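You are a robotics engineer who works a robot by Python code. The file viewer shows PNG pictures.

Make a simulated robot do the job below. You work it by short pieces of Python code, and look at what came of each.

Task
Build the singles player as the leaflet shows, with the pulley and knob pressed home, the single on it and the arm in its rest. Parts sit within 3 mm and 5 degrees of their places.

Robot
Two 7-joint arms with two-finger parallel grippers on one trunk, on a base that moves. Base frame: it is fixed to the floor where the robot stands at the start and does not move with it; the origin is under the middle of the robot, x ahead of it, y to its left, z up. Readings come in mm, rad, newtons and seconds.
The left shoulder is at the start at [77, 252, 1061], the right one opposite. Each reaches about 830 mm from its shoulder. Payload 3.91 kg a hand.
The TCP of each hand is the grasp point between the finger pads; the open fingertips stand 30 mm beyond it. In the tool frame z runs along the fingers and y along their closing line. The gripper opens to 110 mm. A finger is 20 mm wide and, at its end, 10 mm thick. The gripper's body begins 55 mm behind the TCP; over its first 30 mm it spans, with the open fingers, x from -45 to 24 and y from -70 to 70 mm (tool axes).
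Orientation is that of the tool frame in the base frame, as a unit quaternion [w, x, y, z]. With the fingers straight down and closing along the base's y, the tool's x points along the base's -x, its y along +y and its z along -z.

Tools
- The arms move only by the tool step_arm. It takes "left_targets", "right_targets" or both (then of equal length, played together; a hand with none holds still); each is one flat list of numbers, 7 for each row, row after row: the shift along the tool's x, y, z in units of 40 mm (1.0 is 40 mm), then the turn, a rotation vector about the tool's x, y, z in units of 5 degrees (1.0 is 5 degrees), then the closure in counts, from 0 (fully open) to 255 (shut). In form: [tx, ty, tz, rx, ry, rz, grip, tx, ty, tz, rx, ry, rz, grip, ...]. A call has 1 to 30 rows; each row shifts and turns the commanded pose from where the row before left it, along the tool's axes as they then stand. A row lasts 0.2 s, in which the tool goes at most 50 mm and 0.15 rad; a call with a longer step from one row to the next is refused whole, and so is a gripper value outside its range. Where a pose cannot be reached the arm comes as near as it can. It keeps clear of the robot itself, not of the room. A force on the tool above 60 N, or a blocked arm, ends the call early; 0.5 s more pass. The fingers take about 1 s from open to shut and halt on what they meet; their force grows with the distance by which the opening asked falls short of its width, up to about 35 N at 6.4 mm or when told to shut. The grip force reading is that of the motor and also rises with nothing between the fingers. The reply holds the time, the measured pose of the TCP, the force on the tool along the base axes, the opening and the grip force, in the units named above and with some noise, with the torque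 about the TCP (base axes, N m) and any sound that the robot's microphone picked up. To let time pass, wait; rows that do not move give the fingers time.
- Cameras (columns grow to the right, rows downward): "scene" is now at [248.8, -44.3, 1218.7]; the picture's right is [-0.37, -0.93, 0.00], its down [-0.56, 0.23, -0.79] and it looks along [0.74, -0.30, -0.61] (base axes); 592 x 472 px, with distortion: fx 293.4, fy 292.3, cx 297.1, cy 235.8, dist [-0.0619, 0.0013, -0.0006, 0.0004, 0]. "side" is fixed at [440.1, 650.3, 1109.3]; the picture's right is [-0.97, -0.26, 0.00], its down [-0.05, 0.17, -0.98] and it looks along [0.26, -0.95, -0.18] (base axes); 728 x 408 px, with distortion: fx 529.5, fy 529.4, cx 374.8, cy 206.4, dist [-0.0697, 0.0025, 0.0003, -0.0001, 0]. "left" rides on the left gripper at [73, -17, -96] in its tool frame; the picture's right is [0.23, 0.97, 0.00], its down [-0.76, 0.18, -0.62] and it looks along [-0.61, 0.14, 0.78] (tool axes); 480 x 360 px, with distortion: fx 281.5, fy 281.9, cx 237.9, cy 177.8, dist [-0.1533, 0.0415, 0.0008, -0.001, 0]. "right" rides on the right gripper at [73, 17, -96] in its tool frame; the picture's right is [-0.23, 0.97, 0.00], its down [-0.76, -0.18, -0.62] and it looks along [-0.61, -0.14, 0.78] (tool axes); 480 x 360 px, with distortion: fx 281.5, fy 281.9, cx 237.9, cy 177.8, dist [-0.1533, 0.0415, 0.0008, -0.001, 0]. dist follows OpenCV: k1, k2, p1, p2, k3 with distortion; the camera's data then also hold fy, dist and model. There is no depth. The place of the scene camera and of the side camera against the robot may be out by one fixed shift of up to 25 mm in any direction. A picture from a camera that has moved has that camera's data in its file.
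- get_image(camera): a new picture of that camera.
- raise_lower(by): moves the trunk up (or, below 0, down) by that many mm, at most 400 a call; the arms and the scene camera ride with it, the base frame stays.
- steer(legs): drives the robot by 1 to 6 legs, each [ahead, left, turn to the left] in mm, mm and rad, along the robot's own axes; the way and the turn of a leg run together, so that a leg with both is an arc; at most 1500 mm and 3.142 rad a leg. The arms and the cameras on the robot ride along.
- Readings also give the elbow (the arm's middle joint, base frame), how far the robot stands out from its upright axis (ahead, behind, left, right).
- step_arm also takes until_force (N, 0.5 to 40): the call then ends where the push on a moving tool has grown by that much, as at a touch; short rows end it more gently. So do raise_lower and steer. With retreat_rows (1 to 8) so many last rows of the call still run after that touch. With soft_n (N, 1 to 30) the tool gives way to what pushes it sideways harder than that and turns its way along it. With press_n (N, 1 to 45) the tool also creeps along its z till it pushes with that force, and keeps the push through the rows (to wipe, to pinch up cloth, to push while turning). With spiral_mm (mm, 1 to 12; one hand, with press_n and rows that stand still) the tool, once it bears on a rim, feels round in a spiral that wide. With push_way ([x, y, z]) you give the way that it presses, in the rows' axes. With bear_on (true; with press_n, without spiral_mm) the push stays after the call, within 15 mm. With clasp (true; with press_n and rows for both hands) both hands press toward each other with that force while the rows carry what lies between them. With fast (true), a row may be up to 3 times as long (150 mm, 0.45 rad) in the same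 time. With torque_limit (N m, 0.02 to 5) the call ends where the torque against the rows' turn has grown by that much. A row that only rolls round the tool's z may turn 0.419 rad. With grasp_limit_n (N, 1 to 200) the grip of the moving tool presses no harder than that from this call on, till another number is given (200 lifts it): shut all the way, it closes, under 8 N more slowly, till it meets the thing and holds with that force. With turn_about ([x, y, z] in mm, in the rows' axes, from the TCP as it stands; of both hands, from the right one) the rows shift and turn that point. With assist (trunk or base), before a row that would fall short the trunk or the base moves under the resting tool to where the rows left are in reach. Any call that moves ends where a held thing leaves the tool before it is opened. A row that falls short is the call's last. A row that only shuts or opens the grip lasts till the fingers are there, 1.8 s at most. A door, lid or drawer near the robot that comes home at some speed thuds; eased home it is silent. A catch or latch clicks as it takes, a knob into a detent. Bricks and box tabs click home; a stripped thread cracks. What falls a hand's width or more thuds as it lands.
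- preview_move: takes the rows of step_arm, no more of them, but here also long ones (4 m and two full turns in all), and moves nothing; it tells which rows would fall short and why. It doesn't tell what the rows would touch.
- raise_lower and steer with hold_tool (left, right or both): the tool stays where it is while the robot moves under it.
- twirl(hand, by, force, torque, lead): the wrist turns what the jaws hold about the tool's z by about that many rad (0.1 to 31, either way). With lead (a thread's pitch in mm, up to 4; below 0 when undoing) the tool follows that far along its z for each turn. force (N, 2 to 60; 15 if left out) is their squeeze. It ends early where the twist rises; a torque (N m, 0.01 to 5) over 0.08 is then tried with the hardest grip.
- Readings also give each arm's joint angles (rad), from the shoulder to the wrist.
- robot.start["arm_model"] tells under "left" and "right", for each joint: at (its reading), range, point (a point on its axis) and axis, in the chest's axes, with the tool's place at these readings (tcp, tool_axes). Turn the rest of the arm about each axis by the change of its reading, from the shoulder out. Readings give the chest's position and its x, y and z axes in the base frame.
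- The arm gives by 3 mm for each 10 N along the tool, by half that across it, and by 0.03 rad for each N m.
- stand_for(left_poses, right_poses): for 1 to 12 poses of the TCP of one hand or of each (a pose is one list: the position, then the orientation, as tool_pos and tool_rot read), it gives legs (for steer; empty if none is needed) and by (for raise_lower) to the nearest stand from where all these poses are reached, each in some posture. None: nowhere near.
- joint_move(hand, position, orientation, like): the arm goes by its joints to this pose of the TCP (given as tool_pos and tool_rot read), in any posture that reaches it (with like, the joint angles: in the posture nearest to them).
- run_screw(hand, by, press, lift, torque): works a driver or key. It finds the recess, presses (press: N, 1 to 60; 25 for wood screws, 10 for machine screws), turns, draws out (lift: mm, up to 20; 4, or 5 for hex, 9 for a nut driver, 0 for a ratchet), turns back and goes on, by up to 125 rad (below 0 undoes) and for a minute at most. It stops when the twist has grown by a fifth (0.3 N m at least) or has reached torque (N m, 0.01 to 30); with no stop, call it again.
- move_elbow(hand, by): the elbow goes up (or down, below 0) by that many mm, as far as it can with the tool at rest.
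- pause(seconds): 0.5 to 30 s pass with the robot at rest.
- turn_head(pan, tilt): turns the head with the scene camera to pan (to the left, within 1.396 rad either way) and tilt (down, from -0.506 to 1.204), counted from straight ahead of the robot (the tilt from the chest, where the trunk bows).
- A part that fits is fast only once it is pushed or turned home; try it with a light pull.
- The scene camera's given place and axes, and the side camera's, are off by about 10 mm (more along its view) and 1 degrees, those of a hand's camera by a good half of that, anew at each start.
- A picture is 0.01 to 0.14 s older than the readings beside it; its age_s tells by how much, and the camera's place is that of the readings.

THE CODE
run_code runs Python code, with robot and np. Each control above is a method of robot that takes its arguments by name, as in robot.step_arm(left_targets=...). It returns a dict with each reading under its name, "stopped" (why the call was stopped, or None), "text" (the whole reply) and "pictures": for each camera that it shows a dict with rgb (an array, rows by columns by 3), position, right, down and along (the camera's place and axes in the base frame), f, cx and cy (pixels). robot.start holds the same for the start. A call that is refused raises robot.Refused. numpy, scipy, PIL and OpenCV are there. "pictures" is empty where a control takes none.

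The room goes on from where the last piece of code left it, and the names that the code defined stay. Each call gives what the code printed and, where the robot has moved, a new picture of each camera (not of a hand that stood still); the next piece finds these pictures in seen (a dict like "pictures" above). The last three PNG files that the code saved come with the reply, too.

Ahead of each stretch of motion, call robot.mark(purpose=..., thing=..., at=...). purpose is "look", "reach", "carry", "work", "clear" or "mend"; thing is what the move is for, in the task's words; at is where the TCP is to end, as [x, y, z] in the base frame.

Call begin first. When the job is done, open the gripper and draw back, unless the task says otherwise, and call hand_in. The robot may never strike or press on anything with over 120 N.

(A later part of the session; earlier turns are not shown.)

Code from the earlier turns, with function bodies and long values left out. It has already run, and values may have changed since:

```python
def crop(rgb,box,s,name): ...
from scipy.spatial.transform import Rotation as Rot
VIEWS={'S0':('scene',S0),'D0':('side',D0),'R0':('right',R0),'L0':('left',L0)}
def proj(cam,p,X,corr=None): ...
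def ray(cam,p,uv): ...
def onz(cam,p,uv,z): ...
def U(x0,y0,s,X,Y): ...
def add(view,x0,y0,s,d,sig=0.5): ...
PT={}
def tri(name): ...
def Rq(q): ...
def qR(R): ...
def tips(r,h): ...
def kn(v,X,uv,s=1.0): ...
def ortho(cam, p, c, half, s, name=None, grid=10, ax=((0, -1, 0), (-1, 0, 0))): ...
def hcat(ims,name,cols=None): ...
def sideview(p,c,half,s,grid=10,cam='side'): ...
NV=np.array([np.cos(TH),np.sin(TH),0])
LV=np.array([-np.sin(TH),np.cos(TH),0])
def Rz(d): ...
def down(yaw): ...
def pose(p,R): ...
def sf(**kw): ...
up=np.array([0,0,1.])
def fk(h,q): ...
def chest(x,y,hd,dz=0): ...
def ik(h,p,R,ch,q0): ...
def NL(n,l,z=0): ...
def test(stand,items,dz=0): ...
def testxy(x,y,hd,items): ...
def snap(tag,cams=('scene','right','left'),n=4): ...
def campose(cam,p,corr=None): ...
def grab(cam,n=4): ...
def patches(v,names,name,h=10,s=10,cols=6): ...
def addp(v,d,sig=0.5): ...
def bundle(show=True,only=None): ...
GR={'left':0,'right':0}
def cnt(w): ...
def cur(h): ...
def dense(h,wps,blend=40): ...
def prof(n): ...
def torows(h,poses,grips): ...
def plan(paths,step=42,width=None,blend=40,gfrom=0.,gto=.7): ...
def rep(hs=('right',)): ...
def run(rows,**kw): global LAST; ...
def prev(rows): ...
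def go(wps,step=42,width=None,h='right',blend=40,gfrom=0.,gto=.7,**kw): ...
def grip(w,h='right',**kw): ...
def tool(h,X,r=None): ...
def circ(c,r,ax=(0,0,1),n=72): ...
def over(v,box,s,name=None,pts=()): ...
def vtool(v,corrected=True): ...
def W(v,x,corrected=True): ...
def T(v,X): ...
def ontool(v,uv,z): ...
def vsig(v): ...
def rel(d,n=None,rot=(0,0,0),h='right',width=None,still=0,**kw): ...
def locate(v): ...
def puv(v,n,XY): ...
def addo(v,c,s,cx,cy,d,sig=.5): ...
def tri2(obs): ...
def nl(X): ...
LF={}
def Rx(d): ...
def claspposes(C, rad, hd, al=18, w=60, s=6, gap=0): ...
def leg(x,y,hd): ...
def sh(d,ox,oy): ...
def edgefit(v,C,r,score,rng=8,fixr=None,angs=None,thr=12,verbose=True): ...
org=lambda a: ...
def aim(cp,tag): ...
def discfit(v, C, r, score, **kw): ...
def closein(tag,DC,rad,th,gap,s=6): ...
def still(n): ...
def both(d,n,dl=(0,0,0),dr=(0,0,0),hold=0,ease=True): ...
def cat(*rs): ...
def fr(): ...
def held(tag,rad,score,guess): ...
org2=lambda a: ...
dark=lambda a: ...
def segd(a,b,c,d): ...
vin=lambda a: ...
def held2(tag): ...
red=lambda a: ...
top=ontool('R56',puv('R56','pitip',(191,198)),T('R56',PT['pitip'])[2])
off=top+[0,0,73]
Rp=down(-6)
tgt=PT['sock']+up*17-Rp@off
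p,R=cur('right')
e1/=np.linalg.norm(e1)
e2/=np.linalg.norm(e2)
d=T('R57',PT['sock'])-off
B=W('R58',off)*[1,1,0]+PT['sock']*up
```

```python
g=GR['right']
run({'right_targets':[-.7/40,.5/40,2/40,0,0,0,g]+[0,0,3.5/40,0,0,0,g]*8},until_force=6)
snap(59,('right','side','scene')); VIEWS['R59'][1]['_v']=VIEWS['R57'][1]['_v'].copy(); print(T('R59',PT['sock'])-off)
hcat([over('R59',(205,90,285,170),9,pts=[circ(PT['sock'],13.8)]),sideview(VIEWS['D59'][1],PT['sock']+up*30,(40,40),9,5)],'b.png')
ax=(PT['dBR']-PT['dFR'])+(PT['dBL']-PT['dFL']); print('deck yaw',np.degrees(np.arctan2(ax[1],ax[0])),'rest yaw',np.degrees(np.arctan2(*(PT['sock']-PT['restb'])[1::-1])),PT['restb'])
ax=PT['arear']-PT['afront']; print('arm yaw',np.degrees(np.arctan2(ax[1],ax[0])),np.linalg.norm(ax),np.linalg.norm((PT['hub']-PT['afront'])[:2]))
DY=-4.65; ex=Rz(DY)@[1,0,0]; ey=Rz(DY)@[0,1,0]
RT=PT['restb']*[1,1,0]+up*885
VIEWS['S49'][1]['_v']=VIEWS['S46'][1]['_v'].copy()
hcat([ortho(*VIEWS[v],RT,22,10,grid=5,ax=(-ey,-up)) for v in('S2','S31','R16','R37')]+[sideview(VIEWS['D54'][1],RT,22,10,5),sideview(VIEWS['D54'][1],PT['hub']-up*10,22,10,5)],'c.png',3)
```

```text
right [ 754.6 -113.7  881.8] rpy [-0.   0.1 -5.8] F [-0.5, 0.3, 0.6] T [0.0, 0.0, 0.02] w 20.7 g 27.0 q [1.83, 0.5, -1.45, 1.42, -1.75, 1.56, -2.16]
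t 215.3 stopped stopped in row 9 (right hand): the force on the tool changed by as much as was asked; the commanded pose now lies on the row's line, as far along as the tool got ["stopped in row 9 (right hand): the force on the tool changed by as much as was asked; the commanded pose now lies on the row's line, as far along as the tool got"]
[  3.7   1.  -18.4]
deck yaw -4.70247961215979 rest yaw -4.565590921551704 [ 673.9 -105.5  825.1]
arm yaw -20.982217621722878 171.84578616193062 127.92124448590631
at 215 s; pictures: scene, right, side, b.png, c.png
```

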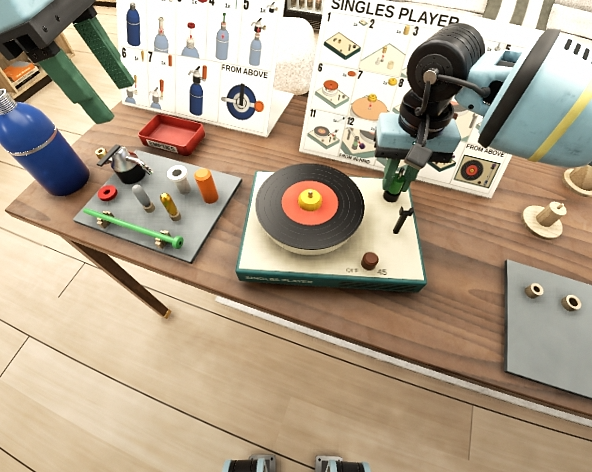

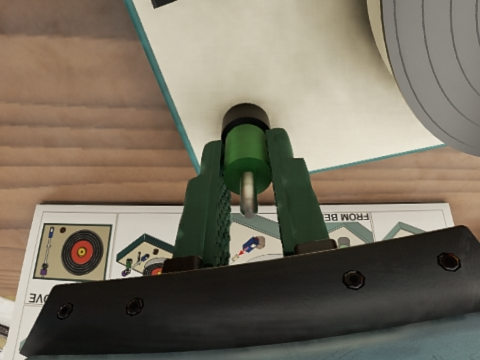

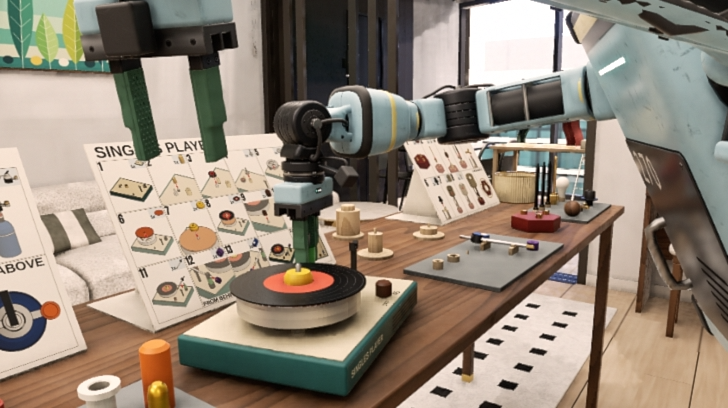

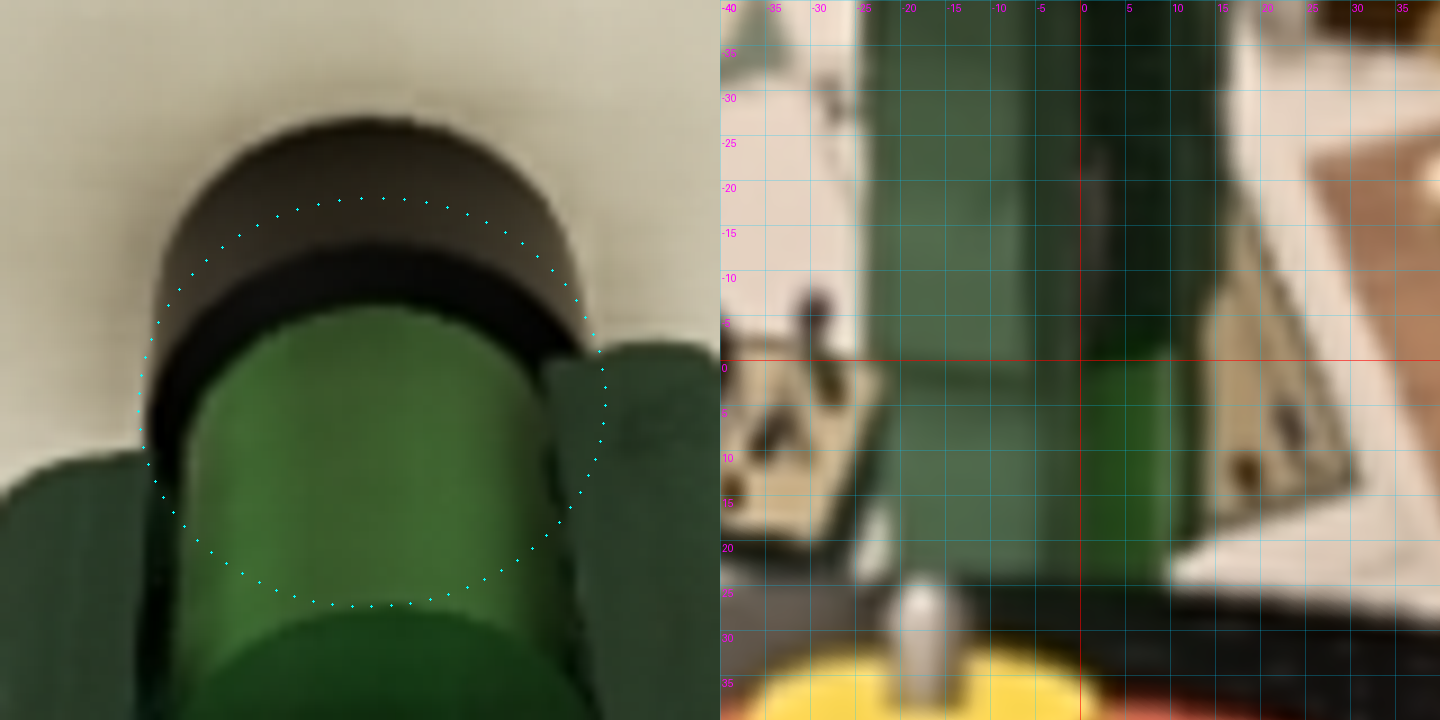

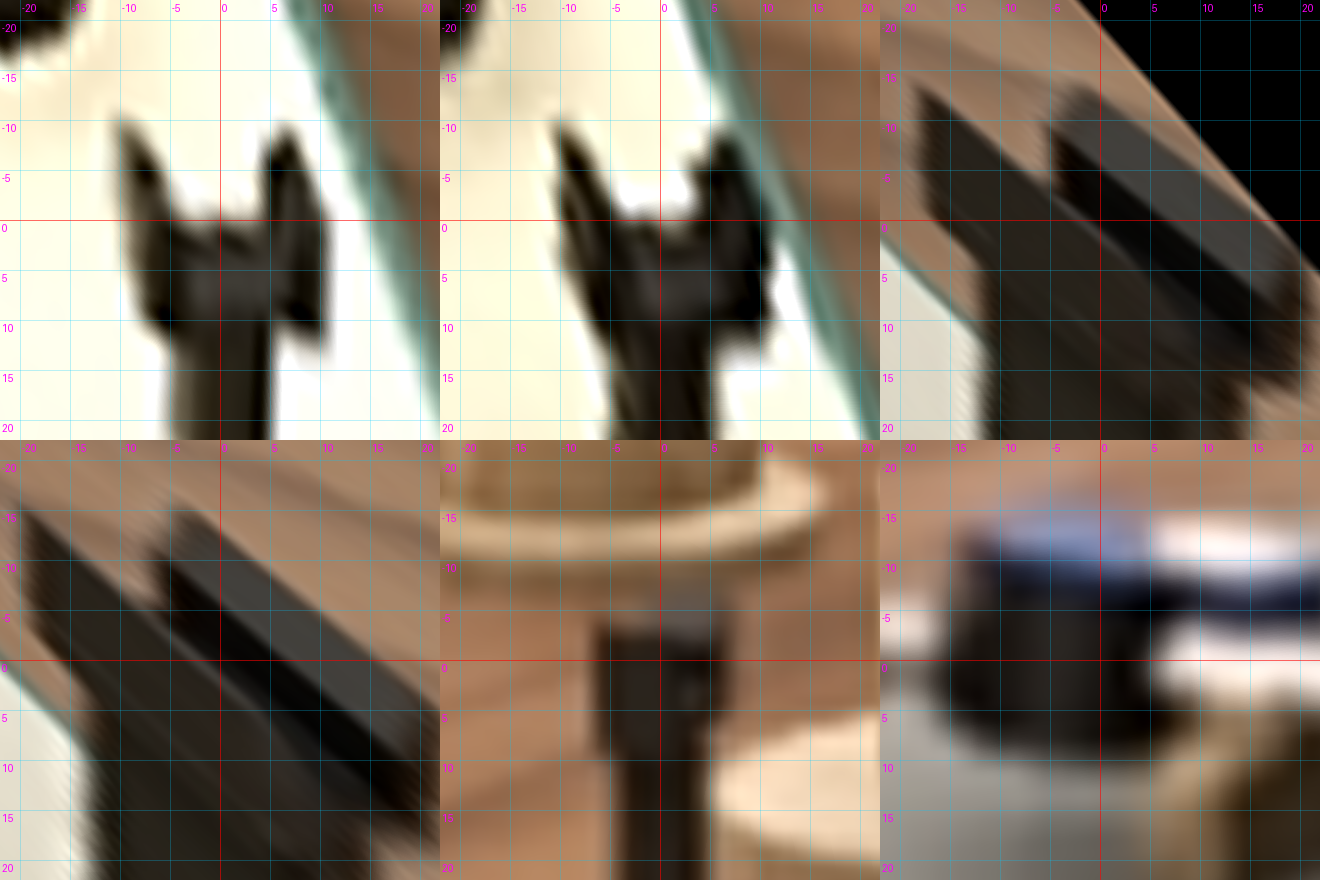

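```python
p,R=cur('right')
robot.mark(purpose='clear',thing='arm pillar',at=(p+up*60).tolist())
grip(36)
tg=PT['hub']*[1,1,0]+up*872
robot.mark(purpose='reach',thing='tone arm',at=(tg-up*41).tolist())
go([(p+up*100,down(-6)),(tg+up*100,down(-20)),(tg,down(-21))],width=42,blend=45)
LAST=robot.pause(seconds=0.5)
snap(60,('right','side','scene'))
patches('R60',['hub','arear','peg','cFL','cFR','cBL','cBR','tBR','tBL'],'a.png',h=25,s=7,cols=5)
ortho(*VIEWS['R60'],PT['hub']-up*9-NV*20,(40,75),6,'b.png',ax=(-LV,-NV))
sideview(VIEWS['D60'][1],PT['sock']+up*35,(80,35),9,5).save('c.png')
```

```text
right [ 754.6 -113.8  881.8] rpy [-0.   0.1 -5.8] F [1.1, 0.1, -0.1] T [0.03, 0.02, -0.03] w 35.8 g 0.1 q [1.83, 0.5, -1.45, 1.42, -1.75, 1.56, -2.16]
t 215.8 stopped None ['left_mean force: [0.2, 0.02, 0.27]', 'right_mean force: [0.04, -0.31, 0.43]']
right [ 506.  -517.9  870.5] rpy [  0.2  -0.1 -20.7] F [0.3, -0.2, 0.3] T [-0.02, 0.01, 0.01] w 41.6 g 0.1 q [1.72, 1.72, -1.54, 1.86, -1.6, 1.29, -2.67]
t 220.1 stopped None []
at 221 s; pictures: scene, right, side, a.png, b.png, c.png
```

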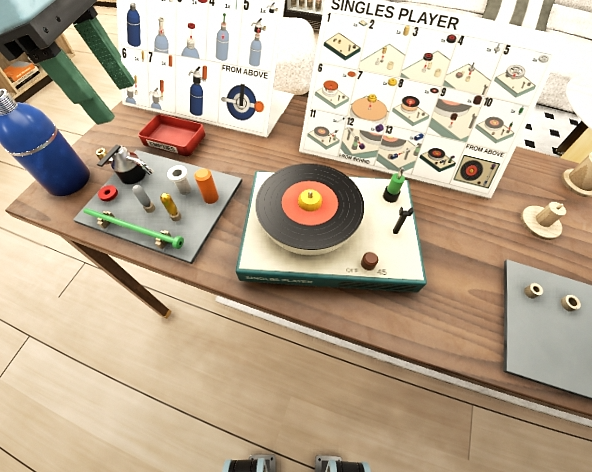

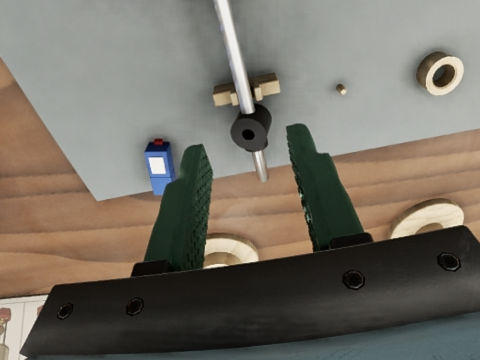

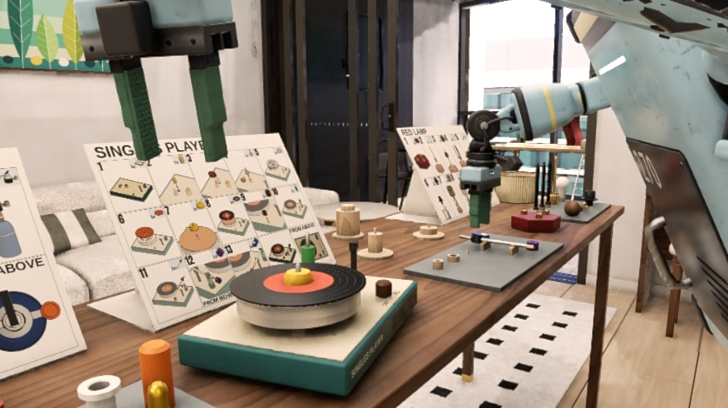

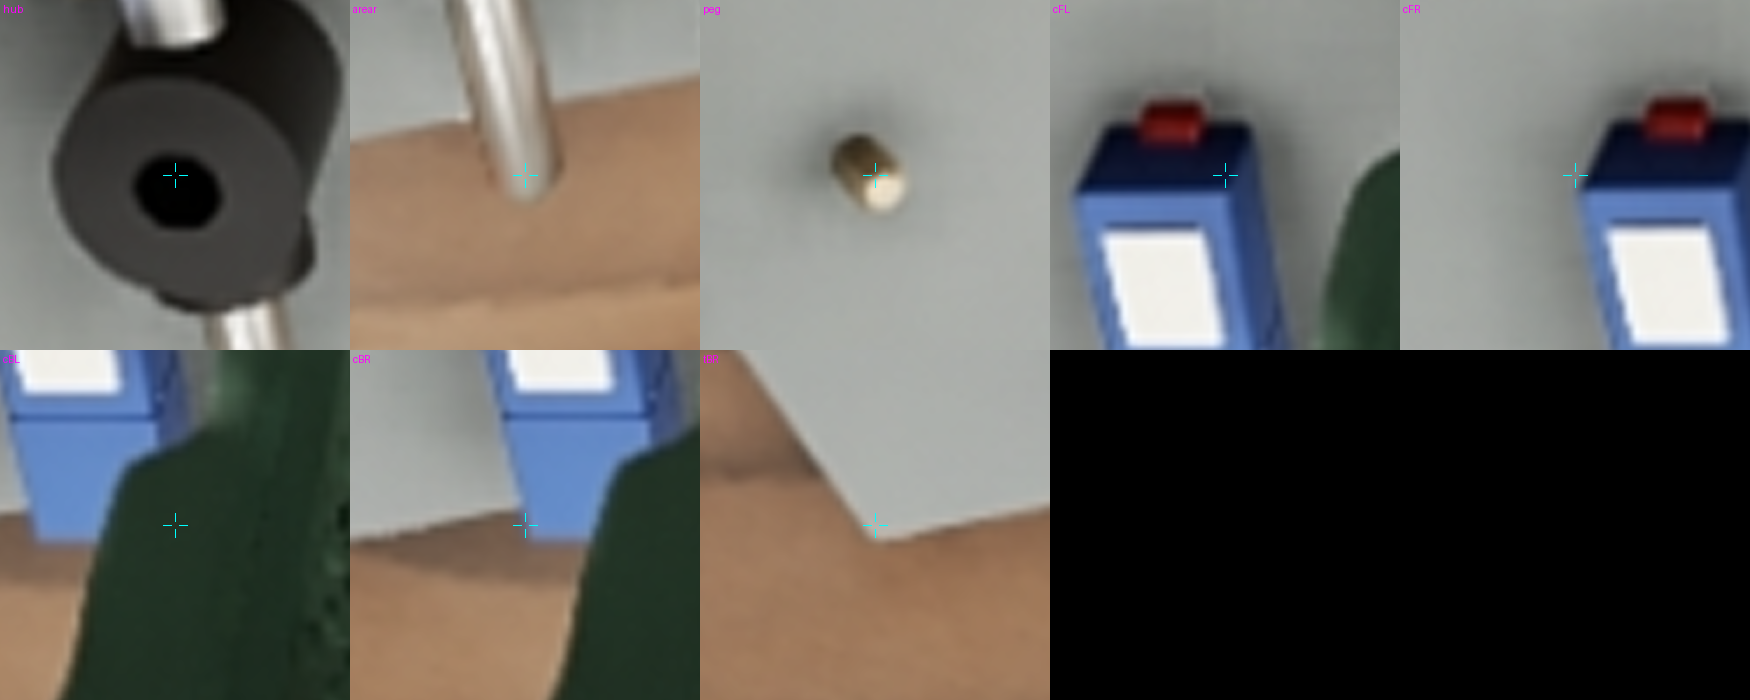

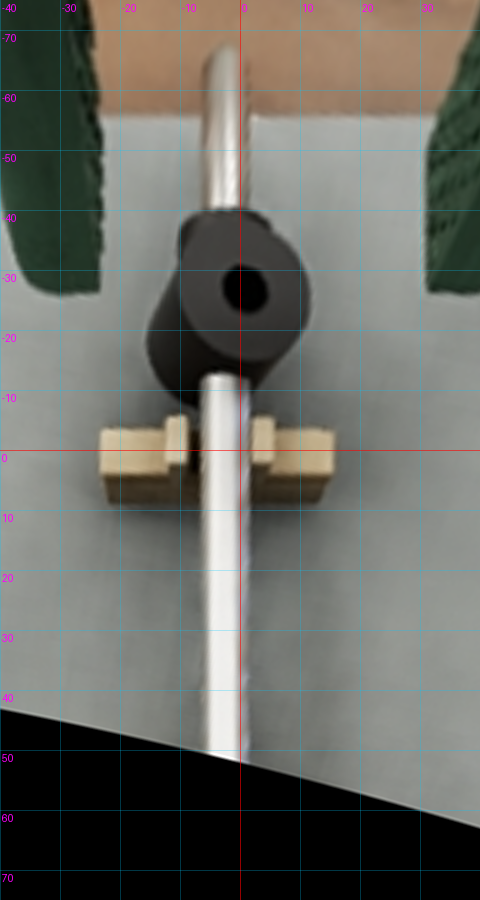

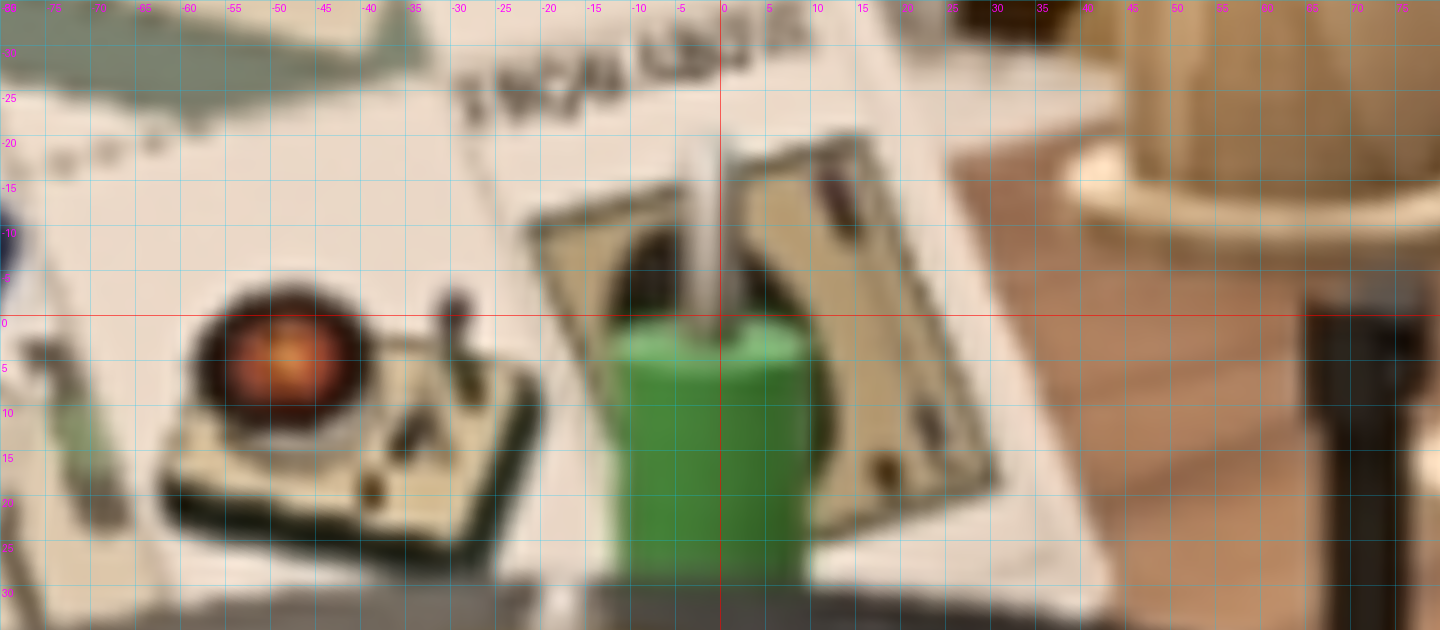

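```python
addp('R60',dict(hub=(178,192),arear=(530,196),peg=(883,191),cFL=(1229,190),cFR=(1579,188),cBR=(529,543),tBR=(876,543)),.4)
bundle(only=('hub','arear','afront','cFL','cFR','cBL','cBR','pur','sock'))
a=PT['arear']-PT['afront']; a/=np.linalg.norm(a); HC=PT['afront']+a*((PT['hub']-PT['afront'])@a); r=PT['hub']-HC; print(HC,nl(r),np.degrees(np.arctan2(-r@LV,r[2])),np.linalg.norm(r))
def hubm(roll,hh=9.2,R=10):
    u=up*np.cos(np.radians(roll))-LV*np.sin(np.radians(roll)); return [circ(PT['hub'],R,u),circ(PT['hub']-2*hh*u,R,u),[PT['afront']+a*k for k in range(0,172,2)]]
hcat([over('R60',(220,90,285,160),9,pts=hubm(21)),over('R55',(55,185,115,245),9,pts=hubm(21)),over('L26',(360,70,420,120),9,pts=hubm(21))],'a.png')
```

```text
S0 rms 0.27 [-4.5  4.1 -0.8] [] | D0 rms 0.32 [ 0. -0. -0.] [('tBL', [-0.4, -1.0])] | R0 rms 0.31 [-0.1 -0.   0.2] [] | L0 rms 0.48 [-0.3  0.4  0.5] [('itip', [0.2, 1.3])] | S2 rms 0.23 [ 1.7  2.1 -0.1] [] | R2 rms 0.26 [ 0.7  0.9 -0. ] [] | R3 rms 0.21 [0.3 0.4 0.4] [] | R4 rms 0.08 [ 1.3 -0.5 -1.1] [] | R6 rms 0.23 [-0.9 -1.6  1. ] [] | R7 rms 0.21 [-0.8  0.1  1.4] [] | R9 rms 0.27 [-0.2  0.1  1.1] [] | R10 rms 0.17 [0.  0.7 0.3] [] | R11 rms 0.10 [-1.  -0.5  0.2] [] | R13 rms 0.17 [ 1.7 -0.4  0.4] [] | R14 rms 0.25 [-0.2  0.6  0.3] [] | R16 rms 0.12 [-1.1 -0.3  0. ] [] | R19 rms 0.19 [-0.3  1.1 -1.2] [] | R20 rms 0.12 [ 0.6 -0.5  0.2] [] | R22 rms 0.06 [-0.6  0.3  0.3] [] | S26 rms 0.22 [ 1.5  0.5 -0.7] [] | R26 rms 0.25 [ 0.9 -0.3 -0.1] [] | L25 rms 0.06 [-0.3  0.1  0.6] [] | L26 rms 0.30 [-0.2 -1.9  1. ] [] | S31 rms 0.20 [ 1.8 -1.9 -0.5] [] | L31 rms 0.11 [ 1.1 -1.   1.8] [] | R35 rms 0.02 [-0.4 -0.5 -0. ] [] | R37 rms 0.08 [ 0.3 -0.5 -0.4] [] | S40 rms 0.19 [ 0.9 -1.6 -1.2] [] | S46 rms 0.16 [ 2.6 -1.5 -0.7] [] | R49 rms 0.18 [0.6 1.1 0.4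] [] | R50 rms 0.05 [ 0.7  0.5 -0.5] [] | R51 rms 0.06 [-0.2  0.1  0.4] [] | R54 rms 0.11 [-0.2  0.1 -0.6] [] | R55 rms 0.13 [-0.3  0.8  0.1] [] | R56 rms 0.15 [-1.3 -0.4 -0.6] [] | R57 rms 0.00 [ 0.1 -0.1  0. ] [] | R60 rms 0.18 [-0.6 -0.1 -1.2] [] | 
scene [-8.  -2.7 30.5] [-0.71, 0.01, -0.89] sd [2.7 2.6 2.6]
side [-2.5 22.5  6.2] [0.02, 0.53, 0.18] sd [1.1 1.2 1.8]
right [-4.5 -4.3 -0.6] [0.45, -0.12, 0.22] sd [0.3 0.3 0.4]
left [ 0.5 -2.5 -4.5] [-0.05, -0.26, -0.36] sd [0.7 0.6 0.5]
sock [ 750.3 -111.1  843.8] [0.7 0.6 0.8]
pur [ 390.2 -525.7  805.9] [0.5 0.7 0.8]
hub [ 509.2 -517.9  816.4] [0.5 0.6 0.6]
afront [ 390.6 -470.   807.6] [0.5 0.8 0.8]
arear [ 551.3 -531.7  807.5] [0.5 0.6 0.7]
cFL [ 495.8 -575.7  800.8] [0.5 0.6 0.7]
cFR [ 487.  -588.6  800.8] [0.5 0.7 0.7]
cBL [ 528.3 -598.2  801.2] [0.6 0.7 0.7]
cBR [ 519.4 -611.2  801.4] [0.6 0.7 0.7]
[ 510.  -515.8  807.5] [ 0.  -2.2  8.9] 14.179213160489626 9.137216460019285
at 221 s; pictures: a.png
```

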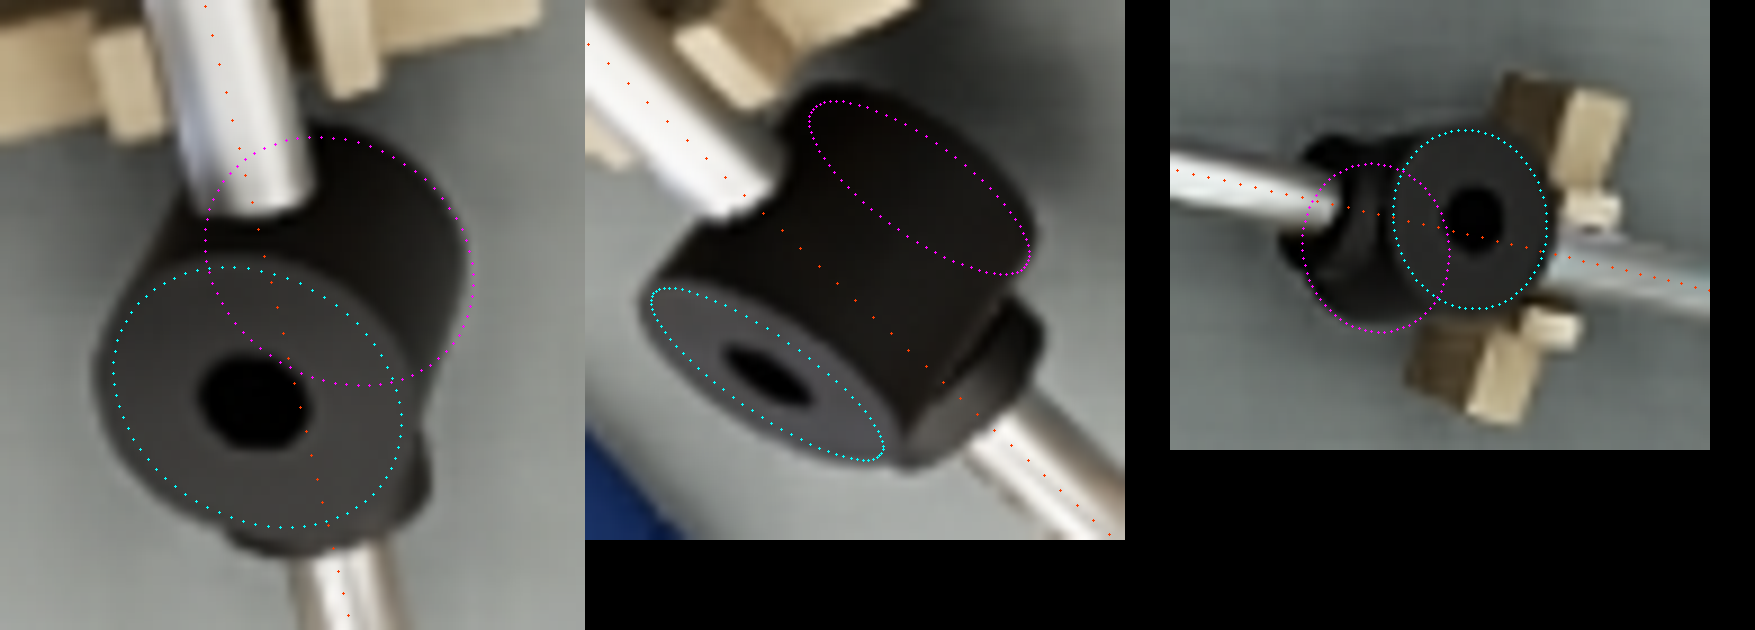

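```python
import inspect
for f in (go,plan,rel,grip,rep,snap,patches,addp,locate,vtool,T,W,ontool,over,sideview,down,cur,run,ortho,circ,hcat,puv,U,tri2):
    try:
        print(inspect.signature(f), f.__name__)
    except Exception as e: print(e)
print(cur('right'))
print({k:np.round(v,1).tolist() for k,v in PT.items()})
from PIL import Image
Image.fromarray(VIEWS['R60'][1]['rgb'] if isinstance(VIEWS['R60'][1],dict) else VIEWS['R60'][0]['rgb']).resize((1440,1080),Image.LANCZOS).save('a.png')
print(type(VIEWS['R60'][0]),VIEWS['R60'][0] if isinstance(VIEWS['R60'][0],str) else '')
```

```text
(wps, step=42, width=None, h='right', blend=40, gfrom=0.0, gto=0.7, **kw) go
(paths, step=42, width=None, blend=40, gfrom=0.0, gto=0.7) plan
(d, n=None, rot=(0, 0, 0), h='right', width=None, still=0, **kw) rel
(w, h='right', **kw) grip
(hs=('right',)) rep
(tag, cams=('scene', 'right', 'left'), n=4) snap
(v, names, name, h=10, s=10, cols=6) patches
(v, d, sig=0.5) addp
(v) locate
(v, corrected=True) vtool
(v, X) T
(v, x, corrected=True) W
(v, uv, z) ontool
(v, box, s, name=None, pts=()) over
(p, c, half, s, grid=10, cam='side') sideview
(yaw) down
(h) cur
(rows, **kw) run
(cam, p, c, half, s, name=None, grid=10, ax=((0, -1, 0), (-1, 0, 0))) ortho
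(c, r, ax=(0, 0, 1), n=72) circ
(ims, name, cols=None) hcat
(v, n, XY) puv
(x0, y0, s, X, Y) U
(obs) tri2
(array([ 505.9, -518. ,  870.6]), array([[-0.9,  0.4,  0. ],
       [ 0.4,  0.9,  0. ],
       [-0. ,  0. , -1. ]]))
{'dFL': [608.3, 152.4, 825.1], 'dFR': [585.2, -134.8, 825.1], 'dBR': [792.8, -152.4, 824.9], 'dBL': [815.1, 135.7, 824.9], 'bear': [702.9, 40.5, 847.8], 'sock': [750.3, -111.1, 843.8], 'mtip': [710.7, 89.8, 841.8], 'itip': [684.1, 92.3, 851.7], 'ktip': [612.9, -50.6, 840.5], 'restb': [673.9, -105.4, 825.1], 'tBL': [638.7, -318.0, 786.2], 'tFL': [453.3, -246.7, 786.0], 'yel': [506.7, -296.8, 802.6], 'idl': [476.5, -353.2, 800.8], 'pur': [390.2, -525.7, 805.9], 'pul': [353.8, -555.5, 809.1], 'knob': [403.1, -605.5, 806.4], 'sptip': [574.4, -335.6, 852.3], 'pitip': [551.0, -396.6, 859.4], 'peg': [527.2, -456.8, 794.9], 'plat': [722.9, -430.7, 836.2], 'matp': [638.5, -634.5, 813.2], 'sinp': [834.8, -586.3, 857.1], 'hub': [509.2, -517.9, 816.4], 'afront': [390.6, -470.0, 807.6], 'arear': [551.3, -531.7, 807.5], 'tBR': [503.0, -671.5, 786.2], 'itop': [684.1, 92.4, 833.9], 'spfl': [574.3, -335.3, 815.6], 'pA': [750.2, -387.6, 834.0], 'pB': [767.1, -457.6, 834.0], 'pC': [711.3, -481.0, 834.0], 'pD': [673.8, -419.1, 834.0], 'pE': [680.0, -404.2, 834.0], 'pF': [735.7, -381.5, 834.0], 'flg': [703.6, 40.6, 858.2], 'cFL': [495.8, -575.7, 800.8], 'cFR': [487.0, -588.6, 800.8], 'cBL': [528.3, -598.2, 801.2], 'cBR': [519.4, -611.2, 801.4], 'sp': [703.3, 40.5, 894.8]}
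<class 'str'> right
at 221 s; pictures: a.png
```

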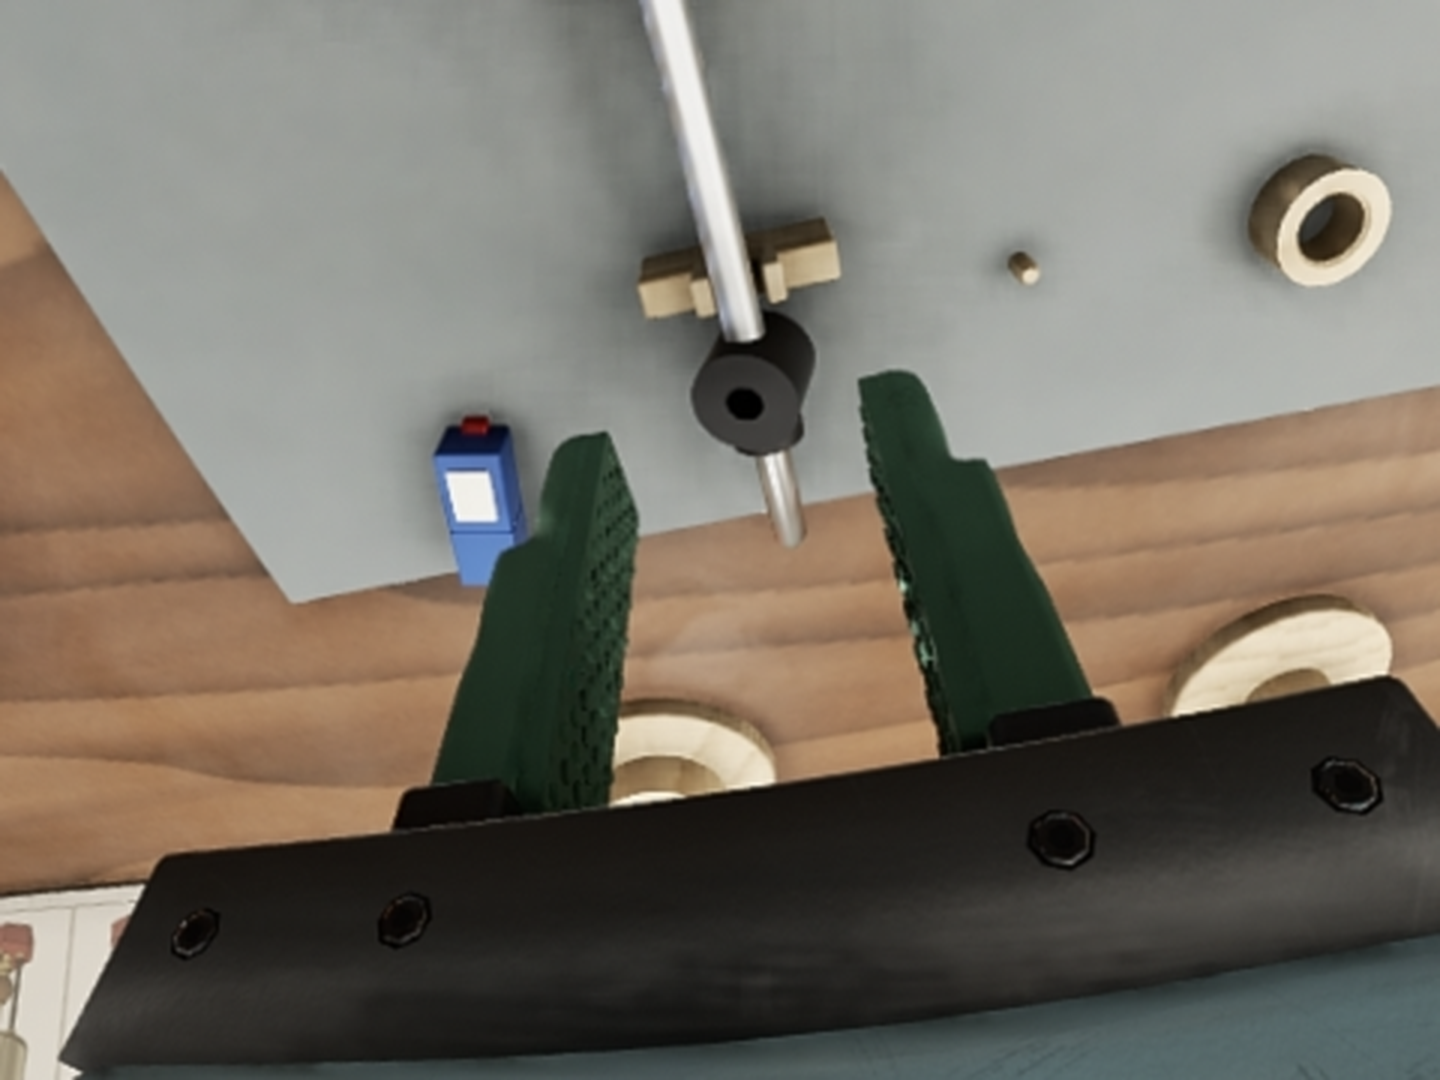

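```python
pv,Rv=vtool('R60'); p0,R0=cur('right')
print(pv,p0,pv-p0); print(np.degrees(Rot.from_matrix(Rv@R0.T).as_rotvec()))
print(NV,LV,HC if 'HC' in globals() else None)
roll=17.5
Rr=Rot.from_rotvec(np.radians(roll)*NV).as_matrix()
axh=Rr@up; print('hub axis',np.round(axh,3), axh@LV)
Rg=Rr@down(-21)
pts=[]
HCc=np.array([510.2,-515.3,807.5])
for s_ in (-9,9):
    pts+=list(circ(HCc+axh*s_,11,axh,36))
over('R60',(205,85,295,190),10,'a.png',pts)
```

```text
[ 505.5 -517.2  869.4] [ 505.9 -518.   870.6] [-0.4  0.8 -1.2]
[ 0.   0.1 -0.1]
[ 0.9 -0.4  0. ] [0.4 0.9 0. ] [ 510.  -515.8  807.5]
hub axis [-0.1 -0.3  1. ] -0.3007057995042731
at 221 s; pictures: a.png
```

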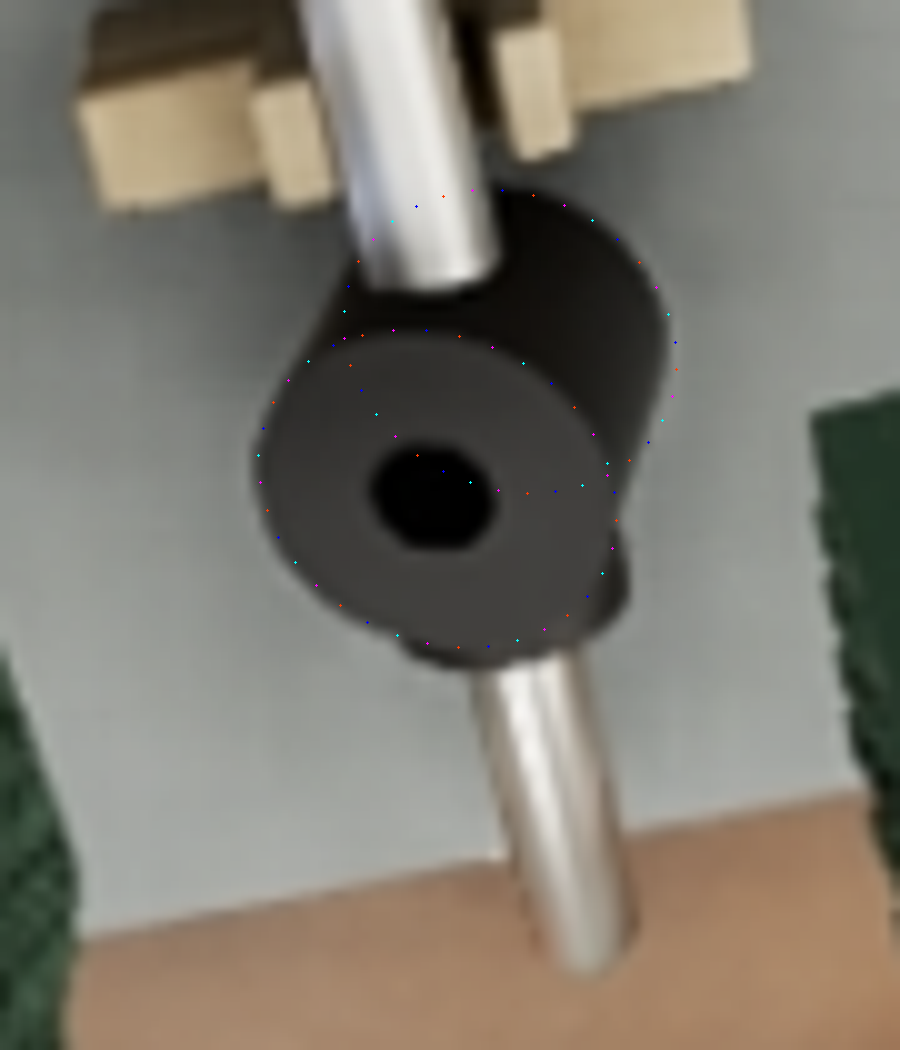

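```python
off=pv-p0
Pg=HCc+24*axh-off
robot.mark(purpose='reach',thing='tone arm',at=Pg.tolist())
r=go([(HCc+46*axh-off,Rg),(Pg,Rg)],step=12,width=35,blend=10,until_force=6)
robot.pause(seconds=0.5)
rep()
snap(61,('right','side'))
pts=[]
for s_ in (-9,9):
    pts+=list(circ(HCc+axh*s_,11,axh,36))
over('R61',(150,40,350,240),5,'a.png',pts)
```

```text
right [ 510.7 -520.8  830.4] rpy [ 17.4   0.1 -21. ] F [0.6, 0.0, -0.2] T [-0.02, -0.01, 0.01] w 35.6 g 0.1 q [1.68, 1.7, -1.65, 1.65, -1.23, 1.07, -3.01]
t 223.9 stopped None []
right [ 510.7 -520.8  830.4] rpy [ 17.4   0.1 -21. ] F [0.6, 0.0, -0.2] T [-0.02, -0.01, 0.01] w 35.6 g 0.1 q [1.68, 1.7, -1.65, 1.65, -1.23, 1.07, -3.01]
t 223.9 stopped None []
at 224 s; pictures: scene, right, side, a.png
```

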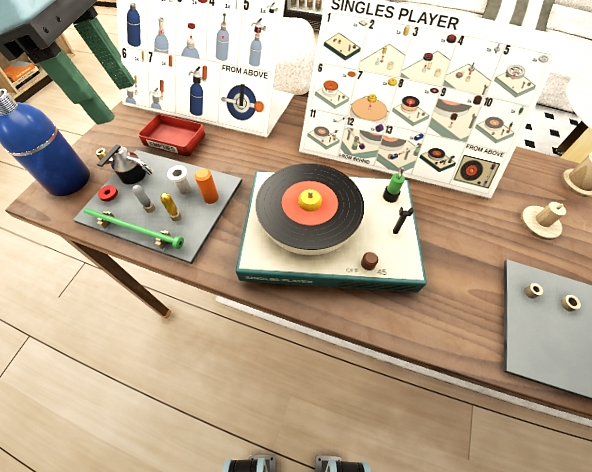

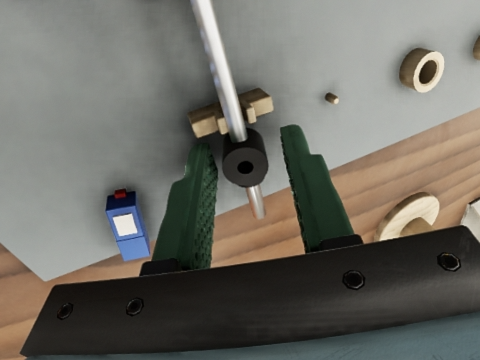

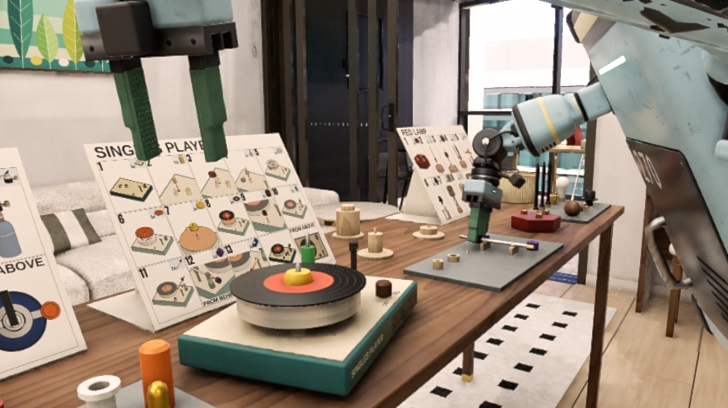

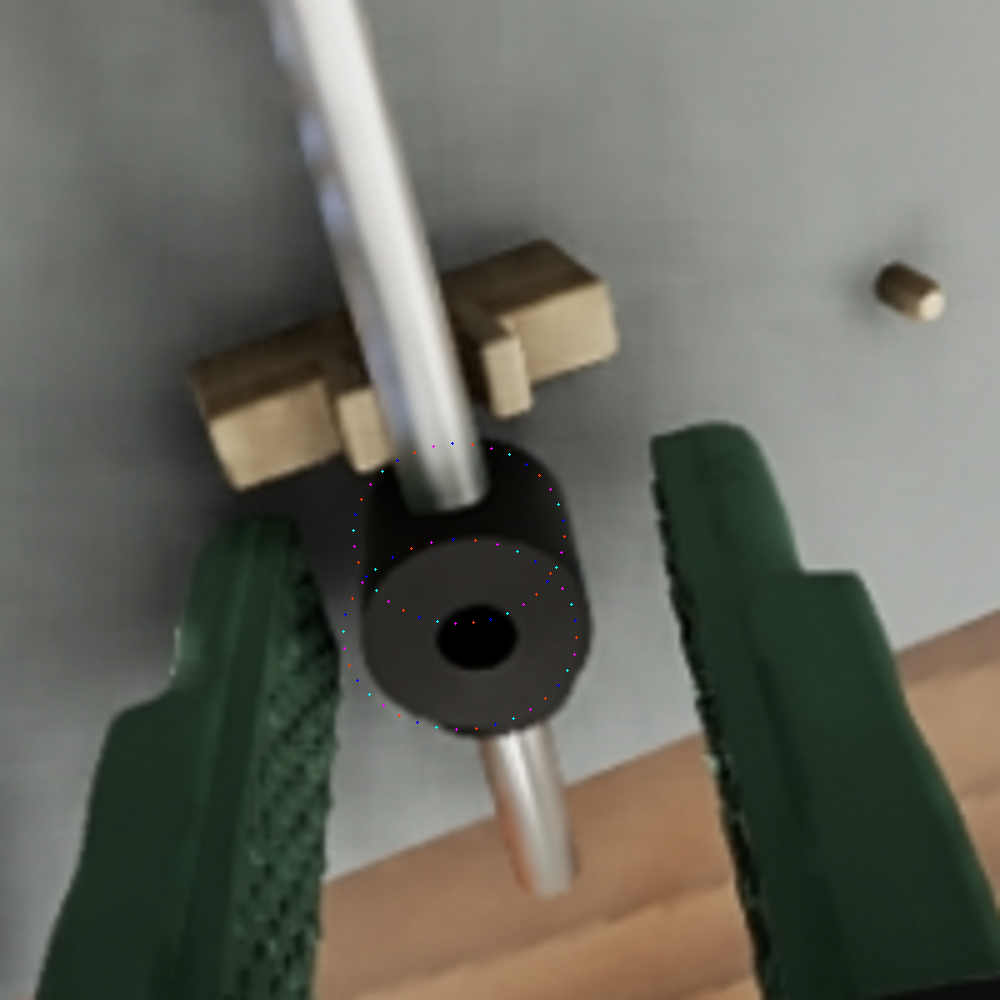

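```python
patches('R61',['peg','hub','arear','cFL','cFR','cBL','cBR','tBR'],'a.png',10,10,4)
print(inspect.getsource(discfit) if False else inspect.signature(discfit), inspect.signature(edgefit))
for z in (12,14,15,16,18): print(z,ontool('R61',U(150,40,5,477,637),z))
print(T('R61',PT['hub']),T('R61',HCc))
```

```text
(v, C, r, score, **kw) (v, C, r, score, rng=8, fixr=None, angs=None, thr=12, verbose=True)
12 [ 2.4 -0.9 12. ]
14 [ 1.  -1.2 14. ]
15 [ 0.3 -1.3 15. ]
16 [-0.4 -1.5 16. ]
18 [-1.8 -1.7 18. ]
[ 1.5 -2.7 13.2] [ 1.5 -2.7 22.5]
at 224 s; pictures: a.png
```

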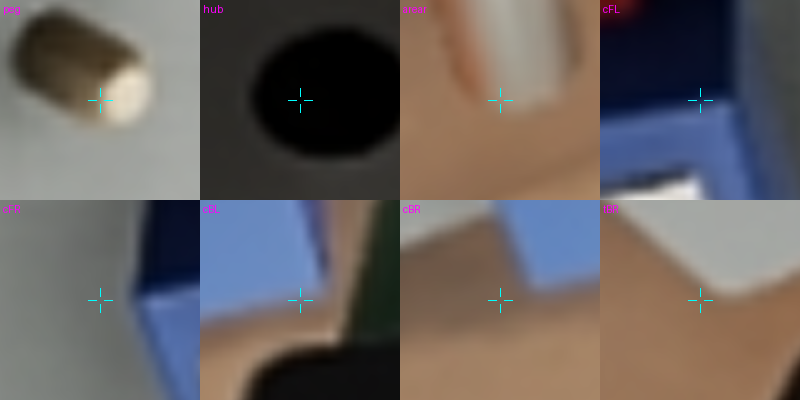

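```python
addp('R61',{'peg':(126,94),'hub':(331,93),'cFL':(733,102),'cFR':(135,296),'cBL':(330,291),'cBR':(533,291),'tBR':(728,297)},0.5)
print(locate('R61'))
print(T('R61',PT['hub']),T('R61',HCc),T('R61',PT['afront']),T('R61',PT['arear']))
pv,Rv=vtool('R61'); p0,R0=cur('right'); print(pv-p0,np.degrees(Rot.from_matrix(Rv@R0.T).as_rotvec()))
pts=[]
for s_ in (-9,9):
    pts+=list(circ(HCc+axh*s_,11,axh,36))
for y_ in (-17.8,17.8):
    for x_ in (-10,10):
        for z_ in range(0,31,3): pts.append(W('R61',np.array([x_,y_,z_])))
over('R61',(170,90,330,240),6,'a.png',pts)
```

```text
R61 offset [-1.  -1.1  0. ] [-0.02, -0.03, -0.12] res [-0.2  0.2  0.2  0.1  0.  -0.7 -0.1 -0.  -0.   0.3 -0.2  0.4  0.1 -0.1]
None
[ 1.1 -1.2 13.7] [ 1.1 -1.2 23. ] [129.   -2.   22.6] [-43.1  -1.6  22.9]
[-1.5 -0.2 -0.6] [-0.2 -0.  -0.2]
at 224 s; pictures: a.png
```

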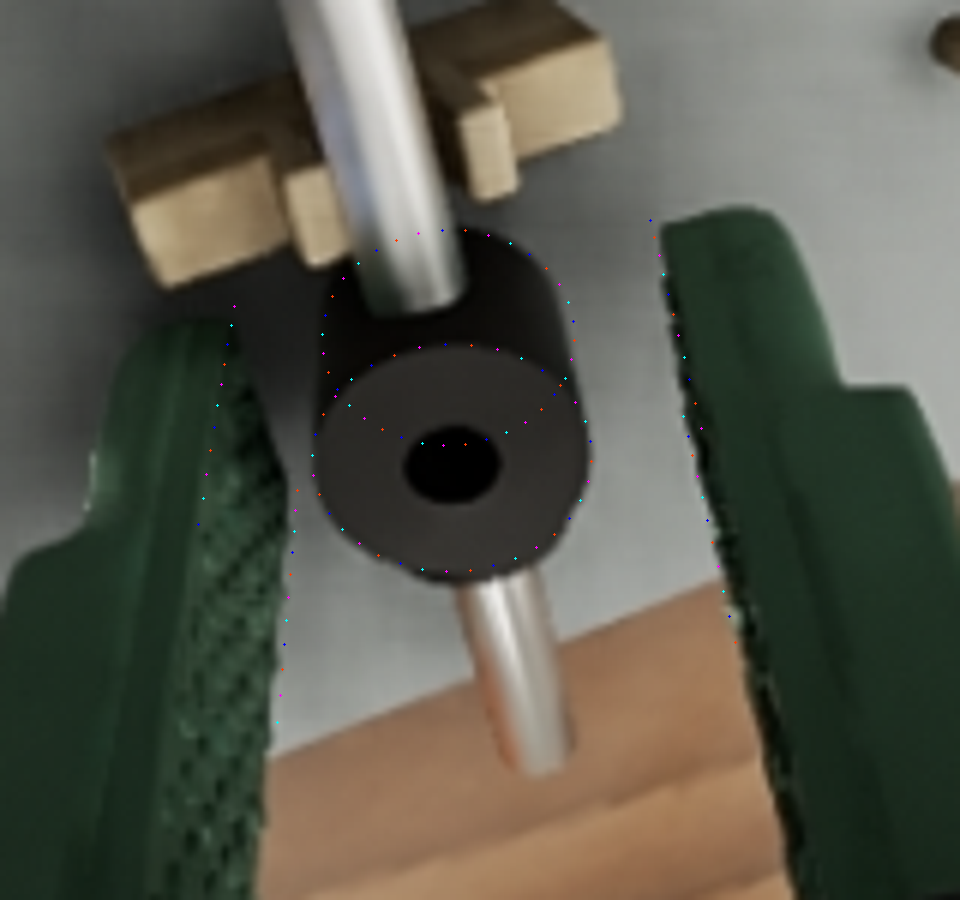

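```python
grip(0,grasp_limit_n=30)
snap(62,('right',))
over('R62',(150,0,350,240),4,'a.png')
# preview carry
p0,R0=cur('right')
Rf=down(-4.65)
hov=np.array([750.3,-111.1,908+45.])
wps=[(p0+up*45,R0),(p0+up*110+np.array([10,25,0]),down(-21)),(np.array([720,-190,965.]),Rf),(hov,Rf)]
rows=plan({'right':wps},step=40,blend=40)
print(prev(rows))
```

```text
right [ 510.8 -520.8  830.6] rpy [ 17.4   0.1 -21. ] F [-0.4, -0.2, -0.9] T [0.01, -0.02, -0.01] w 20.9 g 26.9 q [1.68, 1.7, -1.65, 1.65, -1.23, 1.07, -3.01]
t 225.3 stopped None ['left_mean force: [-0.04, -0.25, 0.3]', 'right_mean force: [0.25, 0.14, 0.07]']
18 rows: every row is in reach
None
at 225 s; pictures: scene, right, side, a.png
```

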